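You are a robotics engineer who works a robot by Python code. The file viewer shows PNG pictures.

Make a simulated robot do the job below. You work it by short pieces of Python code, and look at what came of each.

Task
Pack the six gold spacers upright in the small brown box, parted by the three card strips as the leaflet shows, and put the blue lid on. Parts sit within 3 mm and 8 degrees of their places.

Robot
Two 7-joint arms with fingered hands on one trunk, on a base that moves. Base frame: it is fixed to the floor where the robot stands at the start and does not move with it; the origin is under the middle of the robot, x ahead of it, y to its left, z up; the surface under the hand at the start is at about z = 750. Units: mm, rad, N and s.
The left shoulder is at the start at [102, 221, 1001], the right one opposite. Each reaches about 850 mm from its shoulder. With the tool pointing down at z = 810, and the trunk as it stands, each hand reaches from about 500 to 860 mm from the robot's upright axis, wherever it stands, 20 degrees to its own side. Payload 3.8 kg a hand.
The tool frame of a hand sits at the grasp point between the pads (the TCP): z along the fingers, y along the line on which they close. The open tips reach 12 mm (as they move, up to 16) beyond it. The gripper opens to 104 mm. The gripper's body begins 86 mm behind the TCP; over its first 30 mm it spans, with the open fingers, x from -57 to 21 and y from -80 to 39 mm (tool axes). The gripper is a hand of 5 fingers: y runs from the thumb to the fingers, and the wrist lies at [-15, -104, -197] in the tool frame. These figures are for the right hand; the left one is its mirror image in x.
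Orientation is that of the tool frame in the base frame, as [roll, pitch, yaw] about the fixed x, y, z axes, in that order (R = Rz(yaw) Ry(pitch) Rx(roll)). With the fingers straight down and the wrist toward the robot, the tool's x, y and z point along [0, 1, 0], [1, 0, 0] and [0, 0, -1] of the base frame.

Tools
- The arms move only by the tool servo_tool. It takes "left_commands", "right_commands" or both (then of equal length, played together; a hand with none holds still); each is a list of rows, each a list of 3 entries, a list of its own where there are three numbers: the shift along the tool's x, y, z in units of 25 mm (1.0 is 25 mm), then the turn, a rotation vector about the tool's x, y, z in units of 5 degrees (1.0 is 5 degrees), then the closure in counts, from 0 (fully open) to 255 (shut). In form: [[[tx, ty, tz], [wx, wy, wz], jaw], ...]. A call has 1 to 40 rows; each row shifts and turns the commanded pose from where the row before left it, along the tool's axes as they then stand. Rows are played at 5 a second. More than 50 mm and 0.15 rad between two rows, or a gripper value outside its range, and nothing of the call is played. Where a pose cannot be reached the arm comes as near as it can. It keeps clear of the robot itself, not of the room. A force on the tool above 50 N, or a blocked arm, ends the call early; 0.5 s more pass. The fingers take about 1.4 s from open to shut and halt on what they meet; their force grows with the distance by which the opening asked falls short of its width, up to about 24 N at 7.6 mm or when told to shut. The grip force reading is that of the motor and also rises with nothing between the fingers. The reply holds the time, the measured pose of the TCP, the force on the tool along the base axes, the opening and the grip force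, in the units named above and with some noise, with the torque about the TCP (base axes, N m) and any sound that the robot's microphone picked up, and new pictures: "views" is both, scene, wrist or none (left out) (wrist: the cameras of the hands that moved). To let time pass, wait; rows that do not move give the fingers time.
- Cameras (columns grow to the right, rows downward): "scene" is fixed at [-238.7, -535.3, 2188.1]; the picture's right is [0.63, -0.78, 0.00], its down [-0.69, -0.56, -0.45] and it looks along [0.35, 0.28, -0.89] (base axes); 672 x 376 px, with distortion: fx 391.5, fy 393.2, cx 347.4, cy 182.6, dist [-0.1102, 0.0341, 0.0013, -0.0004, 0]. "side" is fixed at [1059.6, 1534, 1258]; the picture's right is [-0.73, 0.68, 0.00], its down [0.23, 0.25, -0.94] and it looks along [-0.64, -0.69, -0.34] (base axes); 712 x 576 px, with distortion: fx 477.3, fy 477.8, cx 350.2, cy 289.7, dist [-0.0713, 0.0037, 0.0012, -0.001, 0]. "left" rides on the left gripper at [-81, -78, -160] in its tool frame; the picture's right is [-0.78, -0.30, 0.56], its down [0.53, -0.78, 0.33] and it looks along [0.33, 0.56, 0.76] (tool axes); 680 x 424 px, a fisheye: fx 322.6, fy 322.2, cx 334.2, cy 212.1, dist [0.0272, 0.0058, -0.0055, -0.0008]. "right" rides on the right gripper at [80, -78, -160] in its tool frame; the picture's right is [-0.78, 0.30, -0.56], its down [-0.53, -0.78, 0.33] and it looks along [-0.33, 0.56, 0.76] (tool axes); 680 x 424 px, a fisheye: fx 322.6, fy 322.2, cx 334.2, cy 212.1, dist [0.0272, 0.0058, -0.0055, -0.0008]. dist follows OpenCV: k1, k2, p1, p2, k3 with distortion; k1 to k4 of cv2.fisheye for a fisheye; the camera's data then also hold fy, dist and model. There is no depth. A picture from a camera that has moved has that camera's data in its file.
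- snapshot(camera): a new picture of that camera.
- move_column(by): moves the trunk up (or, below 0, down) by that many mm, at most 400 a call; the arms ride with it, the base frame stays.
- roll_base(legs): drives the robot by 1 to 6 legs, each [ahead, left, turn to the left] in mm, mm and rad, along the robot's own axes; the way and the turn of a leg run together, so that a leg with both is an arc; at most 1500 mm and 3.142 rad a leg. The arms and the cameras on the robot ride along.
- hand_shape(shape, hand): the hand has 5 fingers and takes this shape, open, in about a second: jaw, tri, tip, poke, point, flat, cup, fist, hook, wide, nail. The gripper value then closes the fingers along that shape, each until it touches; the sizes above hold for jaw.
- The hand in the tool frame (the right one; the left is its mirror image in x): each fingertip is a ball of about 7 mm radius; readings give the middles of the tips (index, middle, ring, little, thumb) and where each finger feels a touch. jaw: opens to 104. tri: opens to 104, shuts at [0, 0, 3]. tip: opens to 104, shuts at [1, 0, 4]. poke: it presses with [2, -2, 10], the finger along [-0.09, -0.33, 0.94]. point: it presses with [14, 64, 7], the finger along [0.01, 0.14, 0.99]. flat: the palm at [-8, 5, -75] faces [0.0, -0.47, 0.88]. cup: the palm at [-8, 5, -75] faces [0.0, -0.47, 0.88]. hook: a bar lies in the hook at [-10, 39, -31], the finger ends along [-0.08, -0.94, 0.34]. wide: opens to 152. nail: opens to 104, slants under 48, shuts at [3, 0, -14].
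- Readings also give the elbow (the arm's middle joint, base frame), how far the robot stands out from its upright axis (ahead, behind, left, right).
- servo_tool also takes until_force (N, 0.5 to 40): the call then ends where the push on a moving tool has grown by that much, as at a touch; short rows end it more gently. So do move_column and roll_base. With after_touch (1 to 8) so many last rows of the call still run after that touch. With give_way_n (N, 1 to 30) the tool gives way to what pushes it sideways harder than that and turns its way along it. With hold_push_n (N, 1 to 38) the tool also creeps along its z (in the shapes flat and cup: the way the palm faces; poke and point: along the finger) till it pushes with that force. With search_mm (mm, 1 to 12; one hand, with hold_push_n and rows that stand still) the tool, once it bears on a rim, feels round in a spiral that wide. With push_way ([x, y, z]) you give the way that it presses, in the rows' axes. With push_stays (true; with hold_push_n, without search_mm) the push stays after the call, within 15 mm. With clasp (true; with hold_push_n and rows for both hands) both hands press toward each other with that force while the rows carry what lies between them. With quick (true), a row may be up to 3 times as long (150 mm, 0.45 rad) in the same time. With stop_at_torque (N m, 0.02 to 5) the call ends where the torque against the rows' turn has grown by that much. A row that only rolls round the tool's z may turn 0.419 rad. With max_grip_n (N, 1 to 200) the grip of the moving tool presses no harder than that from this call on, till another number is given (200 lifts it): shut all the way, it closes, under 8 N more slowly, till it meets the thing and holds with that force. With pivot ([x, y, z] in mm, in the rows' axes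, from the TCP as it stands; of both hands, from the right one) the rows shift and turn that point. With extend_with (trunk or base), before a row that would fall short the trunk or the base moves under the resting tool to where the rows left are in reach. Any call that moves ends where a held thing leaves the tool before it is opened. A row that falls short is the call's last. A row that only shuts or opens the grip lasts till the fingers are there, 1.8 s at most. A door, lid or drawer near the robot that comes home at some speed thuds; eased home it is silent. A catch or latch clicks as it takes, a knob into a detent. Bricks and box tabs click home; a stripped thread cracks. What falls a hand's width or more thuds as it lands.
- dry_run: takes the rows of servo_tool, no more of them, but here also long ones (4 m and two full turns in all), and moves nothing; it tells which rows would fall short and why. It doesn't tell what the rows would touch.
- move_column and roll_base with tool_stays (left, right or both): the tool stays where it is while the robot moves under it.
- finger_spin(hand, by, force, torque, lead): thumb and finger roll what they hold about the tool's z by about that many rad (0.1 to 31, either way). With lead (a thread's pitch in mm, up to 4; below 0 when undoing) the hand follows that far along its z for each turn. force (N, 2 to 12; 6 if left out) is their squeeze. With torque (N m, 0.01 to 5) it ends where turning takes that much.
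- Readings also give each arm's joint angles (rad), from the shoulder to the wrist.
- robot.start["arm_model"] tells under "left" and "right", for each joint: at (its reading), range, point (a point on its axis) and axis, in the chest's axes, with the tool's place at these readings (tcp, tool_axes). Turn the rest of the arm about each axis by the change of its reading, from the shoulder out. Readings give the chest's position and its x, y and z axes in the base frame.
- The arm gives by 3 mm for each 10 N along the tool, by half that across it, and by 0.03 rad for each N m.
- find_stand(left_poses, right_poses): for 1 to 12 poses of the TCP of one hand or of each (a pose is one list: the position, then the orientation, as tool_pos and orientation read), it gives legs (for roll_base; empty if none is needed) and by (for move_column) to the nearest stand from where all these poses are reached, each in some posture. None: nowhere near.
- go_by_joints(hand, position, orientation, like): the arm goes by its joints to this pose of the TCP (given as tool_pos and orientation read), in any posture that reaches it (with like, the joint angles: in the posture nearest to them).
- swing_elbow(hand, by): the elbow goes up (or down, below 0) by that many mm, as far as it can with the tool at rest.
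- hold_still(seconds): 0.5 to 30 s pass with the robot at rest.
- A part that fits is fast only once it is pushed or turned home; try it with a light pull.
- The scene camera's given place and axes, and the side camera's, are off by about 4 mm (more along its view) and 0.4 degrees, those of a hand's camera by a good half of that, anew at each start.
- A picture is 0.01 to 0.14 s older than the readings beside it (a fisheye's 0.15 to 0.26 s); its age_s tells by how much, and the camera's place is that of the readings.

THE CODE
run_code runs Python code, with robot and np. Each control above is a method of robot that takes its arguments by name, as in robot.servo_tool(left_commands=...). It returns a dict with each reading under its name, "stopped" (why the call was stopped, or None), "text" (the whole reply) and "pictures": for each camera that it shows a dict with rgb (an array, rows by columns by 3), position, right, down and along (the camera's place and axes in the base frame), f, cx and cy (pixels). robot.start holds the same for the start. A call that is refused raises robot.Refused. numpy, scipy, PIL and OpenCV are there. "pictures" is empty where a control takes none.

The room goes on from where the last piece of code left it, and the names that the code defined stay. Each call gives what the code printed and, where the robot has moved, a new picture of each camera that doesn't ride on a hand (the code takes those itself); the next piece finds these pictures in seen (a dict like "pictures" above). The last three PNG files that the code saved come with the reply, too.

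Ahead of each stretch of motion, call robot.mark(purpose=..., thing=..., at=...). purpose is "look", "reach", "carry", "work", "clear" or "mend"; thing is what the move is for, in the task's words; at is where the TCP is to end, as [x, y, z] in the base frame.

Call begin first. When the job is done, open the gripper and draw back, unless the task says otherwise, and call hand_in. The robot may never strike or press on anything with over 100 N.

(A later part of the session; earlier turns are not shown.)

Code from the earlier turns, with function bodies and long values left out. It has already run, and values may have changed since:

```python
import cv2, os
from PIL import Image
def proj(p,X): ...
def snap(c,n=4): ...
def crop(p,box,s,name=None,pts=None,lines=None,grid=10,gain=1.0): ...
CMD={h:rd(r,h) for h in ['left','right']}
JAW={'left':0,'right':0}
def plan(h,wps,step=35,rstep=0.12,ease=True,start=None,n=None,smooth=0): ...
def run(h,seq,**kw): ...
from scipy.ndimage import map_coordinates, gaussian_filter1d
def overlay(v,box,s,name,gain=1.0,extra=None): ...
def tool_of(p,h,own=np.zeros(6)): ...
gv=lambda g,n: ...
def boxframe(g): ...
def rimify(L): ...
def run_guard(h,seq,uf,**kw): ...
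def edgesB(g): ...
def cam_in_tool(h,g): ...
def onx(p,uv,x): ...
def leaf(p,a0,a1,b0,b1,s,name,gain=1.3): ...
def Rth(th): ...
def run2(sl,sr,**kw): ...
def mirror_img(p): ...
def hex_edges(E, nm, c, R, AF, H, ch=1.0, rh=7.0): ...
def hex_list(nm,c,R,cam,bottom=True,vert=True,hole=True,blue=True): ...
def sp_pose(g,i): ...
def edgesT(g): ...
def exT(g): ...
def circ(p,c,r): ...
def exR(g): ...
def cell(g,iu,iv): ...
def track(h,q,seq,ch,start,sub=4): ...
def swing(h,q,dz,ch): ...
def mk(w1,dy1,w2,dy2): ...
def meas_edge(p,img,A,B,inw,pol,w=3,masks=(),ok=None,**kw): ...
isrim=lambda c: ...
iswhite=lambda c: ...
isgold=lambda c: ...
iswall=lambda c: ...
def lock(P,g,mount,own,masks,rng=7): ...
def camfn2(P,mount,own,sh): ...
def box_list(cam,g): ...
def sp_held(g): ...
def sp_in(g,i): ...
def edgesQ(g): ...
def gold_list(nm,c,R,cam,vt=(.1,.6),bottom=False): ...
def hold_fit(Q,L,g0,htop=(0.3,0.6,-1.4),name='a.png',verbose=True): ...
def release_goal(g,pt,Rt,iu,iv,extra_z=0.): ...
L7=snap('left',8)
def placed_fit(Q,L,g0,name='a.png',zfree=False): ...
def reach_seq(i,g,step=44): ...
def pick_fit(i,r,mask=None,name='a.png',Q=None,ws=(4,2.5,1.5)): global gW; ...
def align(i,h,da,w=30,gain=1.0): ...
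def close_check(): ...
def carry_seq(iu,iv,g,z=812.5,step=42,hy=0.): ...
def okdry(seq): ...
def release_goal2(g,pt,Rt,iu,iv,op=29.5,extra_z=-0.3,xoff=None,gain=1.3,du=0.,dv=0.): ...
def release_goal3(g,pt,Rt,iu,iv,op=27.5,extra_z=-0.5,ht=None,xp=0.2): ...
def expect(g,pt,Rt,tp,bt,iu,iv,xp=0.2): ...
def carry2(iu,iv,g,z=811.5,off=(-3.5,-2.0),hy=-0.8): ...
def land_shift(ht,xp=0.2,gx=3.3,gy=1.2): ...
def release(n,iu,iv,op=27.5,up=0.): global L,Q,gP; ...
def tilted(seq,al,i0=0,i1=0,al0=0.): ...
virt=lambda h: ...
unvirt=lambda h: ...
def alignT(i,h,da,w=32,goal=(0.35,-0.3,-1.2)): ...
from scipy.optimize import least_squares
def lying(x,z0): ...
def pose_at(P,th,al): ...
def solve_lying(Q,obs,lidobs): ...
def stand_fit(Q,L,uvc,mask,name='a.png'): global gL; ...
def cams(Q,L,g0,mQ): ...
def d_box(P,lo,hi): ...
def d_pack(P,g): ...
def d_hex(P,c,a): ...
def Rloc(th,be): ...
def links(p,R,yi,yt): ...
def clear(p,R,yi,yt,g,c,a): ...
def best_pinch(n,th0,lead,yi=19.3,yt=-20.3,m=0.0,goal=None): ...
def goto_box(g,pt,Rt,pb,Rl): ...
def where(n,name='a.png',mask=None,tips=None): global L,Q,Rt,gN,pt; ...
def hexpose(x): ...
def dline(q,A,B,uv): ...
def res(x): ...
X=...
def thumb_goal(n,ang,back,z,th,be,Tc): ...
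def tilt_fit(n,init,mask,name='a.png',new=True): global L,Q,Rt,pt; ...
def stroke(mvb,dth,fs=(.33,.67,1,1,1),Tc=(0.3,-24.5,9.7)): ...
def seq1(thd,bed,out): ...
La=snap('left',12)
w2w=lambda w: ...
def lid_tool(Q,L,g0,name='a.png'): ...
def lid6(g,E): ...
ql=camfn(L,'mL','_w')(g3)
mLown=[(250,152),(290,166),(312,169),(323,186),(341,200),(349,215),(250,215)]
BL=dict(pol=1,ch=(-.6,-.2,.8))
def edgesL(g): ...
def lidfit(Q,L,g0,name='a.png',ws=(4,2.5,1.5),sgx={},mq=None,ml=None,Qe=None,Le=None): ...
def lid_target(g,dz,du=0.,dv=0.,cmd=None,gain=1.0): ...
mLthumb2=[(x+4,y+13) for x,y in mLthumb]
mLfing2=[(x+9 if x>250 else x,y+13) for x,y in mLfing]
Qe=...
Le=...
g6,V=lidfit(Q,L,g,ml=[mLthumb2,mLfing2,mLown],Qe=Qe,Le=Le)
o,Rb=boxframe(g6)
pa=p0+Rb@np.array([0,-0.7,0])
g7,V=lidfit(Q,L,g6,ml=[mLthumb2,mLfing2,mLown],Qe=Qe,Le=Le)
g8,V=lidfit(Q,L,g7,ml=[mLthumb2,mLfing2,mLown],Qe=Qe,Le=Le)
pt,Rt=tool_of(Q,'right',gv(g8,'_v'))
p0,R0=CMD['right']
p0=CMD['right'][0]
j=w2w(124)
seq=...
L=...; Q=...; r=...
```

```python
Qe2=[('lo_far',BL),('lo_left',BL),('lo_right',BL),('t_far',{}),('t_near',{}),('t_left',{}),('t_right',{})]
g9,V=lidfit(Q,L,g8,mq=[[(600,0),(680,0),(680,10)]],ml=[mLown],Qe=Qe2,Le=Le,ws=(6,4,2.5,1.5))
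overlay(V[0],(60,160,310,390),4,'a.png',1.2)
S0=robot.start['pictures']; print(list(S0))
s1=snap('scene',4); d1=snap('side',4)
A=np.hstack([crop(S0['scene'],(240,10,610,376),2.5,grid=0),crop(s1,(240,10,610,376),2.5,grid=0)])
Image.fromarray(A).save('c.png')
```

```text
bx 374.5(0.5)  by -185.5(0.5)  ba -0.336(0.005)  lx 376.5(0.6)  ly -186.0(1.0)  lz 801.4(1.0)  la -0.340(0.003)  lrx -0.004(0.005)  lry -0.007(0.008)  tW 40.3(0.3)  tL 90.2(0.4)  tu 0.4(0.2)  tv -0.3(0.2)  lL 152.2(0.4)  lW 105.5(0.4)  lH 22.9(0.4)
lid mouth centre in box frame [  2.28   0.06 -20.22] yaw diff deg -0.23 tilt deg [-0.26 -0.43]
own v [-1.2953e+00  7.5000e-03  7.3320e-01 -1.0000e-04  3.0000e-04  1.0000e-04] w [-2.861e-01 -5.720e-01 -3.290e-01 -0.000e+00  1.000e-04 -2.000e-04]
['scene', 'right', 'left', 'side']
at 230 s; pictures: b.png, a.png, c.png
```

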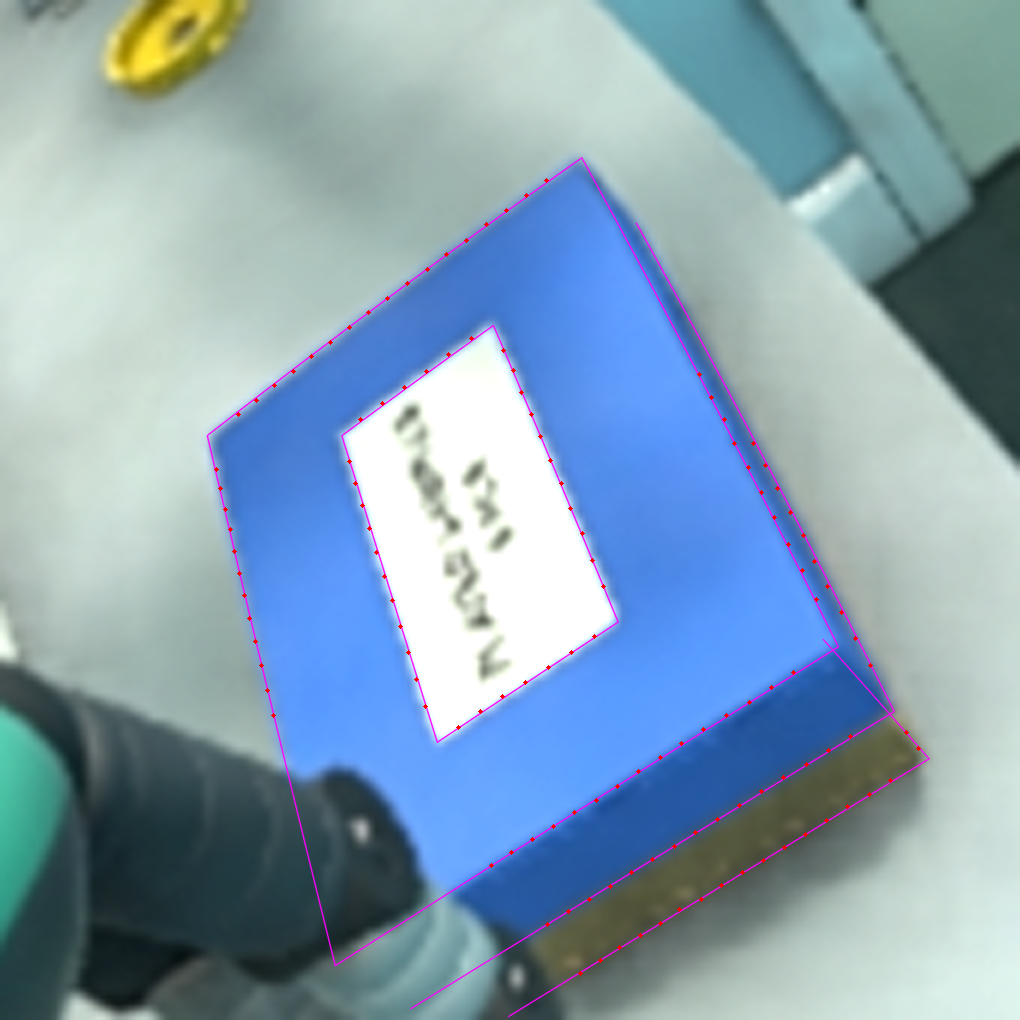

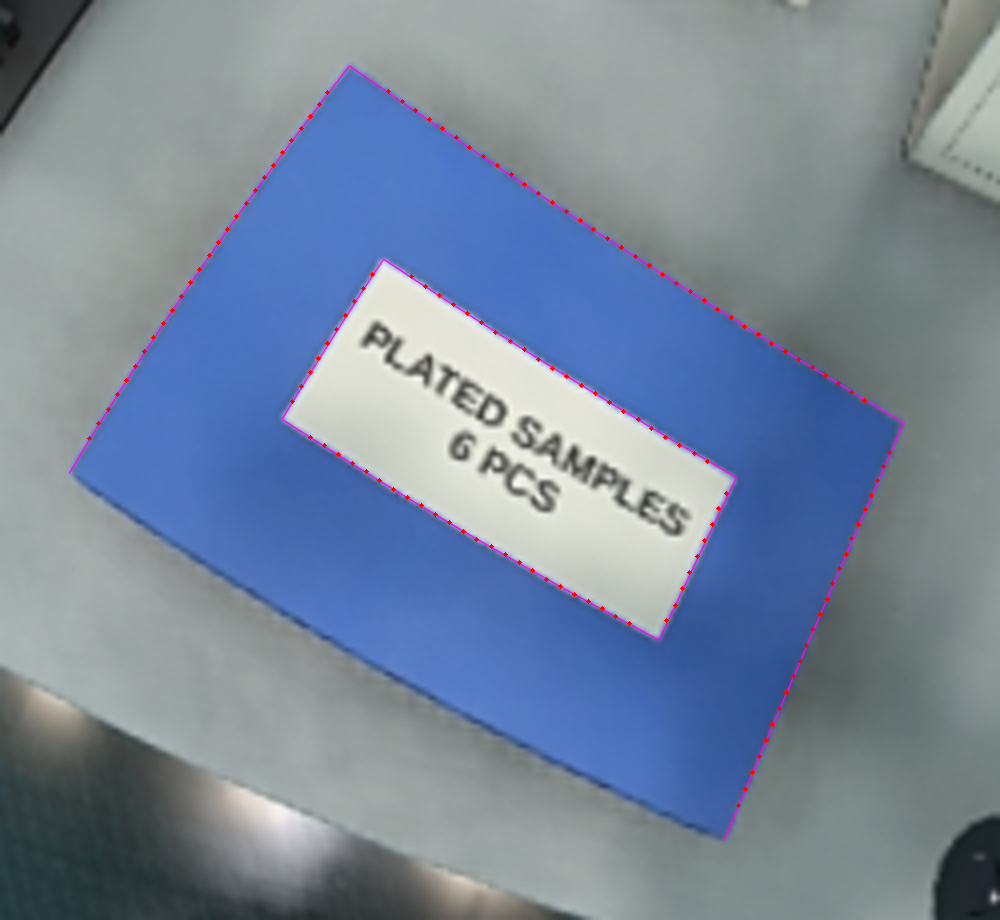

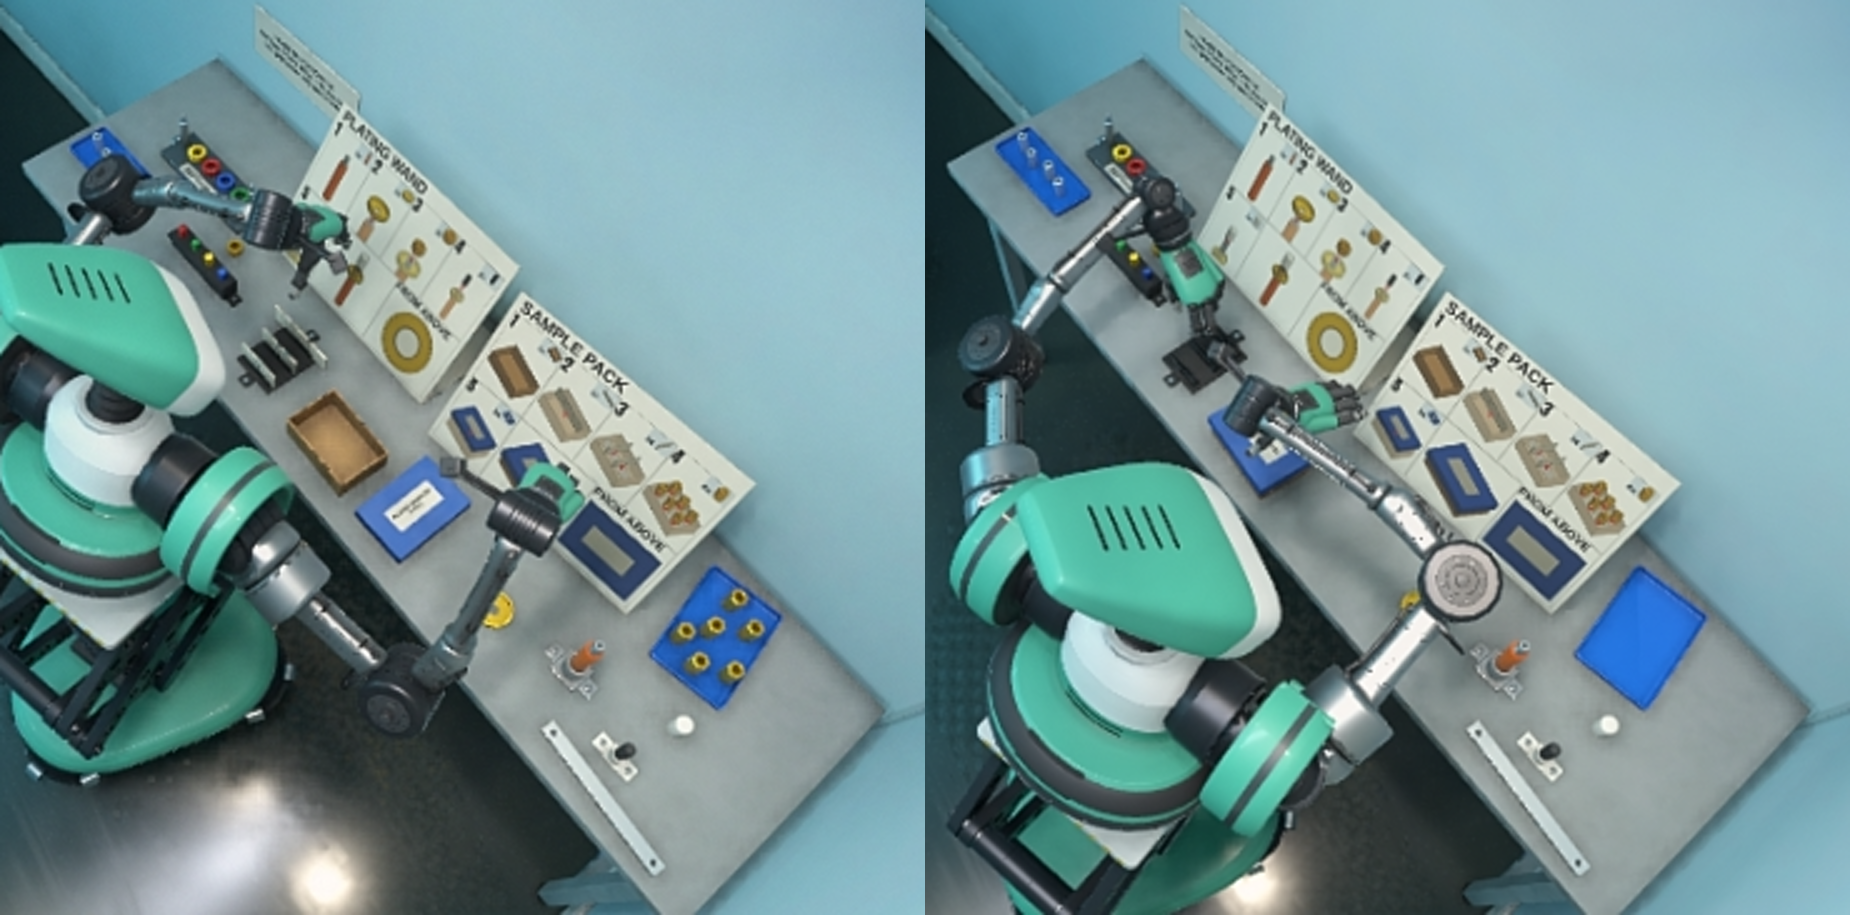

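```python
pics={}
def scan(name,v,d=0):
    if isinstance(v,dict):
        if 'rgb' in v and 'position' in v: pics[name]=v
        elif d<2:
            for k,x in list(v.items())[:60]: scan(name+'[%r]'%(k,),x,d+1)
    elif isinstance(v,(list,tuple)) and d<2:
        for i,x in enumerate(v[:60]): scan(name+'[%d]'%i,x,d+1)
for k,v in list(globals().items()):
    if k not in('pics',) and not k.startswith('__'): scan(k,v)
for k,v in pics.items():
    if np.linalg.norm(np.array(v['position'])-L['position'])<8: print(k,np.round(v['position'],1),id(v['rgb']))
L9=snap('left',30)
E=V[1]['E']; q=dict(V[1]['q']); q['rgb']=L9['rgb']
a=crop(q,(380,140,415,180),24,None,grid=5,gain=1.7)
b=crop(q,(380,140,415,180),24,None,lines=[E[k][:2] for k in('lo_left','lo_near','lv_D','lb_near','lb_left','b_near','v_D','b_left')],grid=0,gain=1.7)
Image.fromarray(np.hstack([a,b])).save('a.png')
```

```text
q [ 379.3  104.3 1043.2] 140005315584496
PL [ 380.6  108.2 1042.6] 140005317070352
L5 [ 380.8  108.3 1042.4] 140005315575856
L6 [ 380.9  108.2 1042.2] 140005319655312
L7 [ 380.3  108.3 1042.5] 140005316690256
L [ 380.8  107.6 1042.9] 140005312751504
V[1]['p'] [ 380.8  107.6 1042.9] 140005312751504
V[1]['q'] [ 379.3  104.5 1043.8] 140005312751504
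La [ 381.1  107.4 1042.3] 140005315593872
ql [ 379.9  104.9 1043.5] 140005315438960
at 230 s; pictures: a.png
```

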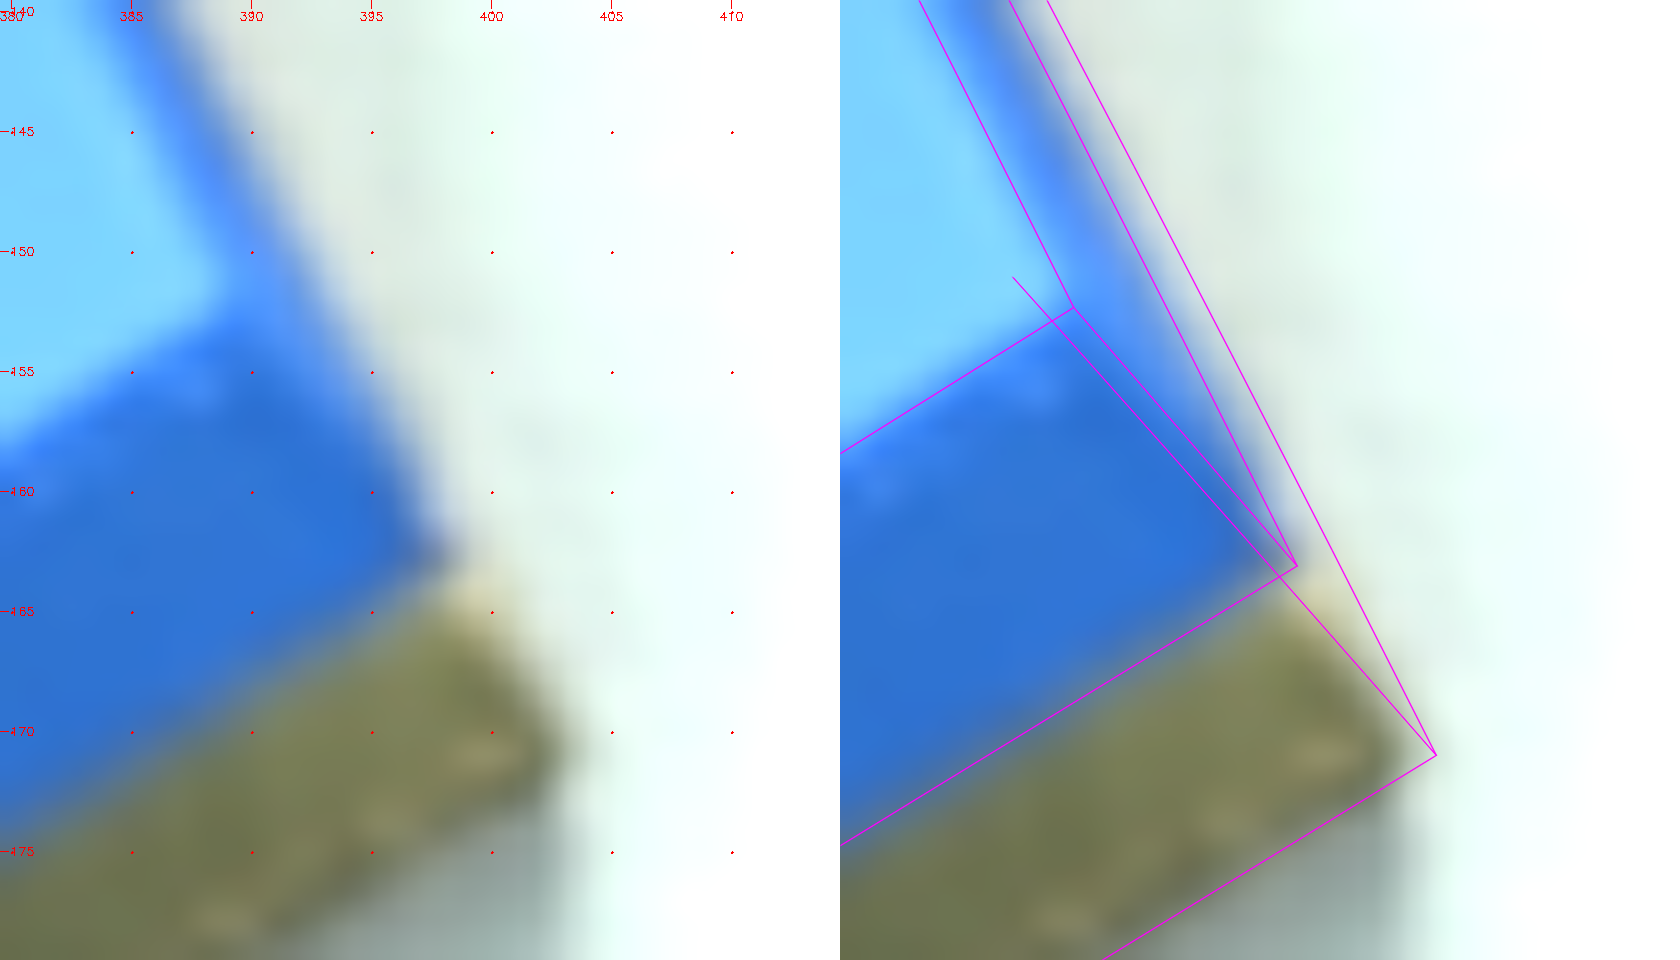

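```python
def reg(A,B,box):
    a=cv2.cvtColor(A['rgb'],cv2.COLOR_RGB2GRAY).astype(float); b=cv2.cvtColor(B['rgb'],cv2.COLOR_RGB2GRAY).astype(float)
    hp=lambda x:cv2.GaussianBlur(np.log(x+10),(0,0),0.8)-cv2.GaussianBlur(np.log(x+10),(0,0),4)
    a=hp(a); b=hp(b); yy,xx=np.mgrid[box[1]:box[3],box[0]:box[2]]
    s=least_squares(lambda d:(map_coordinates(b,[yy+d[1],xx+d[0]],order=3)*d[2]-a[yy,xx]).ravel(),[0.01,0.01,1],diff_step=None)
    return s.x.round(2)
for nm,A in [('La',La),('ql',ql),('L7',L7)]:
    print(nm,'holder',reg(A,L9,(380,225,475,325)),'leaflet',reg(A,L9,(60,70,170,170)),'door',reg(A,L9,(370,50,420,95)),'box corner',reg(A,L9,(385,167,408,183)))
Image.fromarray(np.hstack([crop(A,(350,120,415,205),9,None,grid=0,gain=1.4) for A in (La,ql,L9)])).save('a.png')
crop(La,(250,45,420,225),5.5,'b.png',grid=0,gain=1.3);
```

```text
La holder [-0.33 -0.43  0.98] leaflet [-0.26 -0.26  0.89] door [-0.12 -0.07  1.01] box corner [-0.57  1.22  1.21]
ql holder [-0.   -0.06  0.99] leaflet [-0.17 -0.04  0.9 ] door [-0.02 -0.03  1.  ] box corner [-0.96  1.73  0.88]
L7 holder [-0.25  0.05  0.97] leaflet [-0.37 -0.08  0.9 ] door [-0.07 -0.07  0.98] box corner [0.01 0.15 1.08]
at 230 s; pictures: a.png, b.png
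```

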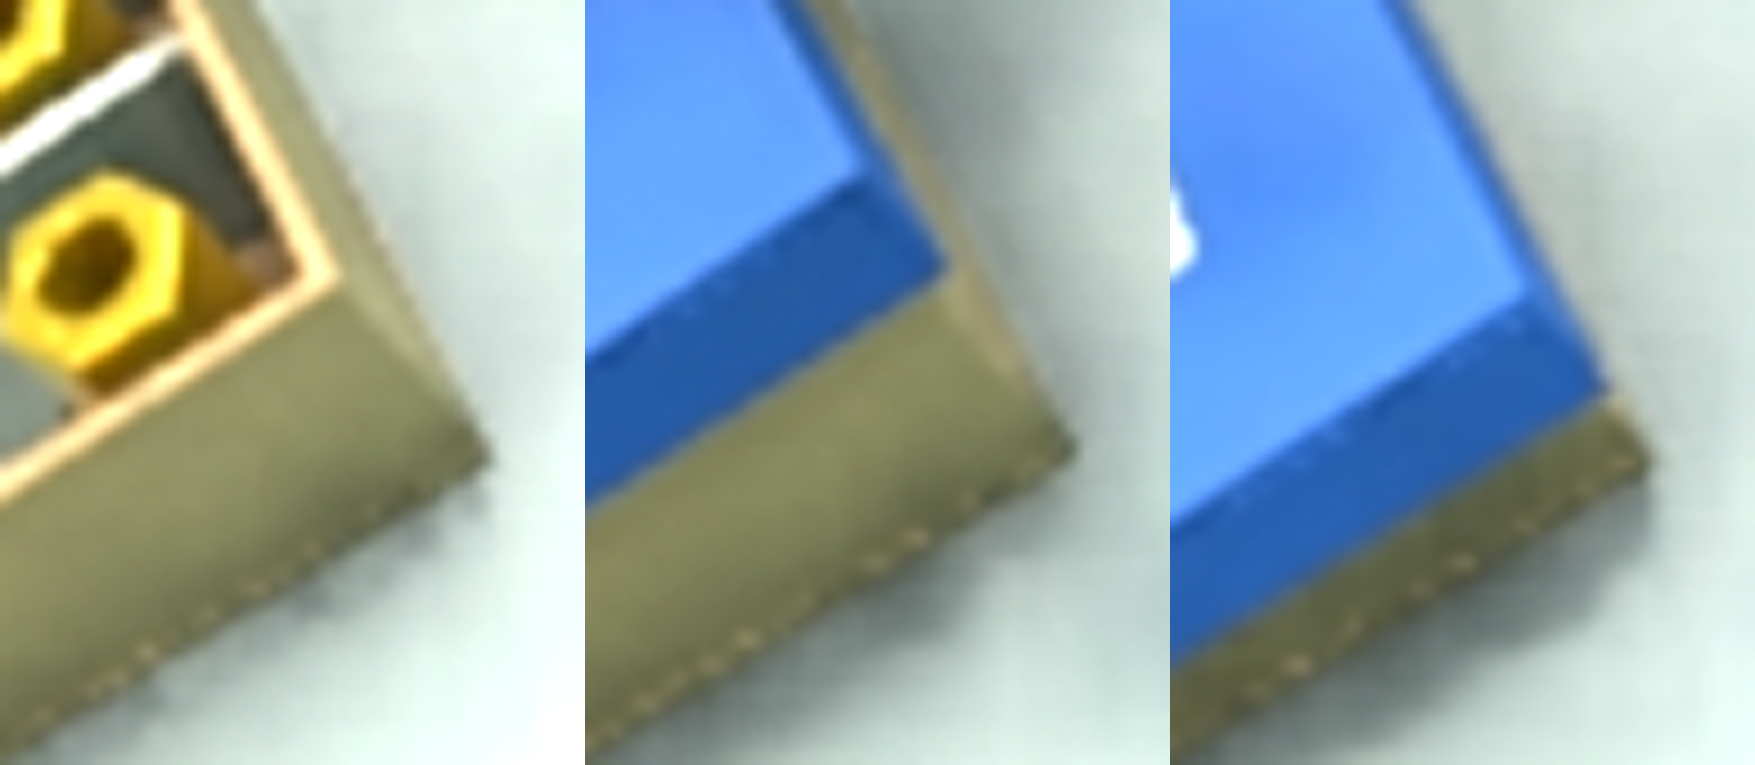

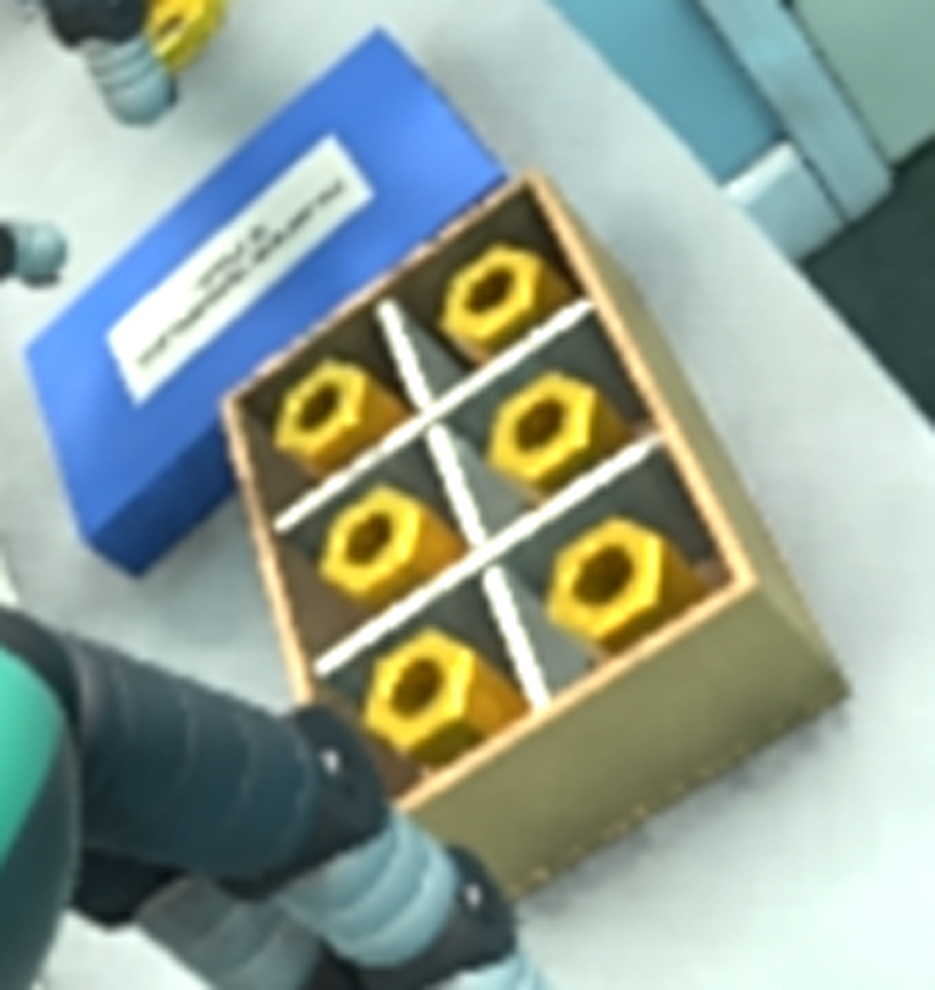

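```python
import matplotlib; matplotlib.use('Agg'); import matplotlib.pyplot as plt
q=V[1]['q']; E=V[1]['E']
def prof(P,A,B,t0,t1,sh=(0,0),w=7):
    out=[]; s=np.arange(-w,w+.01,.2)
    for t in np.linspace(t0,t1,60):
        X=A+t*(B-A); u=proj(q,X); tg=proj(q,X+(B-A)*1e-3)-u; tg/=np.linalg.norm(tg); n=np.array([-tg[1],tg[0]])
        if n@np.array([1,0.3])<0: n=-n
        p=u+s[:,None]*n+np.array(sh)
        out.append(np.stack([map_coordinates(P['rgb'][...,c].astype(float),[p[:,1],p[:,0]],order=1) for c in range(3)],-1))
    return s,np.mean(out,0)
fig,ax=plt.subplots(2,3,figsize=(16,9))
for j,(k,t0,t1) in enumerate([('b_near',.4,.9),('b_left',.05,.6),('v_D',.72,.93)]):
    for nm,P,sh in [('La',La,(.3,.35)),('ql',ql,(.05,.05)),('now',L9,(0,0))]:
        s,c=prof(P,*E[k][:2],t0,t1,sh)
        ax[0,j].plot(s,c.mean(1),label=nm); ax[1,j].plot(s,(c[:,0]*.6+c[:,1]*.4-c[:,2]),label=nm)
    ax[0,j].set_title(k); ax[0,j].grid(); ax[1,j].grid(); ax[1,j].set_ylim(-30,45); ax[0,j].legend()
plt.tight_layout(); plt.savefig('a.png',dpi=80)
o,Rb=boxframe(g9); X=E['b_near'][0]*.35+E['b_near'][1]*.65
print('px per mm u',proj(q,X+Rb[:,0])-proj(q,X),'v',proj(q,E['v_D'][1]+Rb[:,1])-proj(q,E['v_D'][1]))
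```

```text
Traceback (most recent call last):
  File "code157", line 1, in <module>
    import matplotlib; matplotlib.use('Agg'); import matplotlib.pyplot as plt
    ^^^^^^^^^^^^^^^^^
ModuleNotFoundError: No module named 'matplotlib'
at 230 s; pictures: none, as the robot has not moved
```

```python
q=V[1]['q']; E=V[1]['E']
def prof(P,A,B,t0,t1,sh=(0,0),w=5):
    out=[]; s=np.arange(-w,w+.01,.5)
    for t in np.linspace(t0,t1,60):
        X=A+t*(B-A); u=proj(q,X); tg=proj(q,X+(B-A)*1e-3)-u; tg/=np.linalg.norm(tg); n=np.array([-tg[1],tg[0]])
        if n@np.array([1,0.3])<0: n=-n
        p=u+s[:,None]*n+np.array(sh)
        out.append(np.stack([map_coordinates(P['rgb'][...,c].astype(float),[p[:,1],p[:,0]],order=1) for c in range(3)],-1))
    return s,np.mean(out,0)
f=lambda x:' '.join('%4.0f'%v for v in x)
for j,(k,t0,t1) in enumerate([('b_near',.4,.9),('b_left',.05,.6),('v_D',.76,.93)]):
    print(k); print('      ',' '.join('%4.1f'%v for v in np.arange(-5,5.01,.5)))
    for nm,P,sh in [('La ',La,(.3,.35)),('ql ',ql,(.05,.05)),('now',L9,(0,0))]:
        s,c=prof(P,*E[k][:2],t0,t1,sh)
        print(nm,'Y ',f(c@[.3,.59,.11])); print(nm,'ch',f(c[:,0]*.6+c[:,1]*.4-c[:,2]))
o,Rb=boxframe(g9); X=E['b_near'][0]*.35+E['b_near'][1]*.65
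print('px per mm u',proj(q,X+Rb[:,0])-proj(q,X),'v',proj(q,E['v_D'][1]+Rb[:,1])-proj(q,E['v_D'][1]))
```

```text
b_near
       -5.0 -4.5 -4.0 -3.5 -3.0 -2.5 -2.0 -1.5 -1.0 -0.5  0.0  0.5  1.0  1.5  2.0  2.5  3.0  3.5  4.0  4.5  5.0
La  Y   124  119  117  117  118  118  117  116  118  122  129  137  143  146  147  148  148  149  151  152  153
La  ch   42   38   35   33   32   31   30   28   26   22   18   14   10    6    3    1    0   -0   -1   -1   -1
ql  Y    77   79   82   87   92   96   98   99   99  100  100  101  102  102  102  102  102  103  105  106  108
ql  ch  -40  -35  -27  -18   -8    2   10   16   18   18   15   12    8    4    2    0   -1   -1   -2   -2   -2
now Y    95   90   85   82   80   82   88   97  107  116  124  130  134  136  137  137  138  138  139  140  141
now ch  -96  -93  -89  -84  -76  -66  -54  -41  -29  -18  -10   -4   -2   -0   -0   -1   -1   -1   -1   -1   -2
b_left
       -5.0 -4.5 -4.0 -3.5 -3.0 -2.5 -2.0 -1.5 -1.0 -0.5  0.0  0.5  1.0  1.5  2.0  2.5  3.0  3.5  4.0  4.5  5.0
La  Y    79   78   78   78   79   79   78   78   80   86   93  100  105  109  112  114  117  120  124  127  131
La  ch   24   24   24   24   23   22   20   18   14   11    7    4    2    0   -1   -1   -2   -2   -2   -2   -2
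ql  Y    76   75   75   76   76   76   74   73   73   74   77   81   84   87   89   91   93   95   97   99  101
ql  ch   23   23   23   23   22   21   19   17   14   10    7    4    1   -0   -2   -2   -2   -3   -3   -3   -3
now Y    66   66   66   67   68   69   68   67   65   65   67   70   73   75   78   80   82   84   86   88   89
now ch   19   19   20   20   20   19   18   16   13   10    7    4    1   -0   -2   -3   -3   -3   -4   -4   -4
v_D
       -5.0 -4.5 -4.0 -3.5 -3.0 -2.5 -2.0 -1.5 -1.0 -0.5  0.0  0.5  1.0  1.5  2.0  2.5  3.0  3.5  4.0  4.5  5.0
La  Y    82   81   80   79   79   78   78   78   80   83   89   99  113  128  140  149  154  156  158  159  160
La  ch   21   21   22   22   22   22   22   22   21   20   17   15   11    8    5    2    0   -1   -1   -2   -2
ql  Y    79   79   80   80   79   77   76   75   75   75   75   79   85   95  104  112  116  119  121  123  124
ql  ch   21   22   22   22   22   22   21   20   19   18   15   13   10    6    4    2    0   -1   -2   -2   -3
now Y    73   74   74   75   74   73   72   75   82   93  105  116  126  133  137  140  141  142  142  143  144
now ch   21   21   22   22   22   21   20   19   17   14   11    8    5    3    1   -1   -2   -3   -3   -3   -3
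px per mm u [-0.69934612  0.45119517] v [0.3387427  0.67106817]
at 230 s; pictures: none, as the robot has not moved
```

Request:
hand_in()

```text
Handed in.
```

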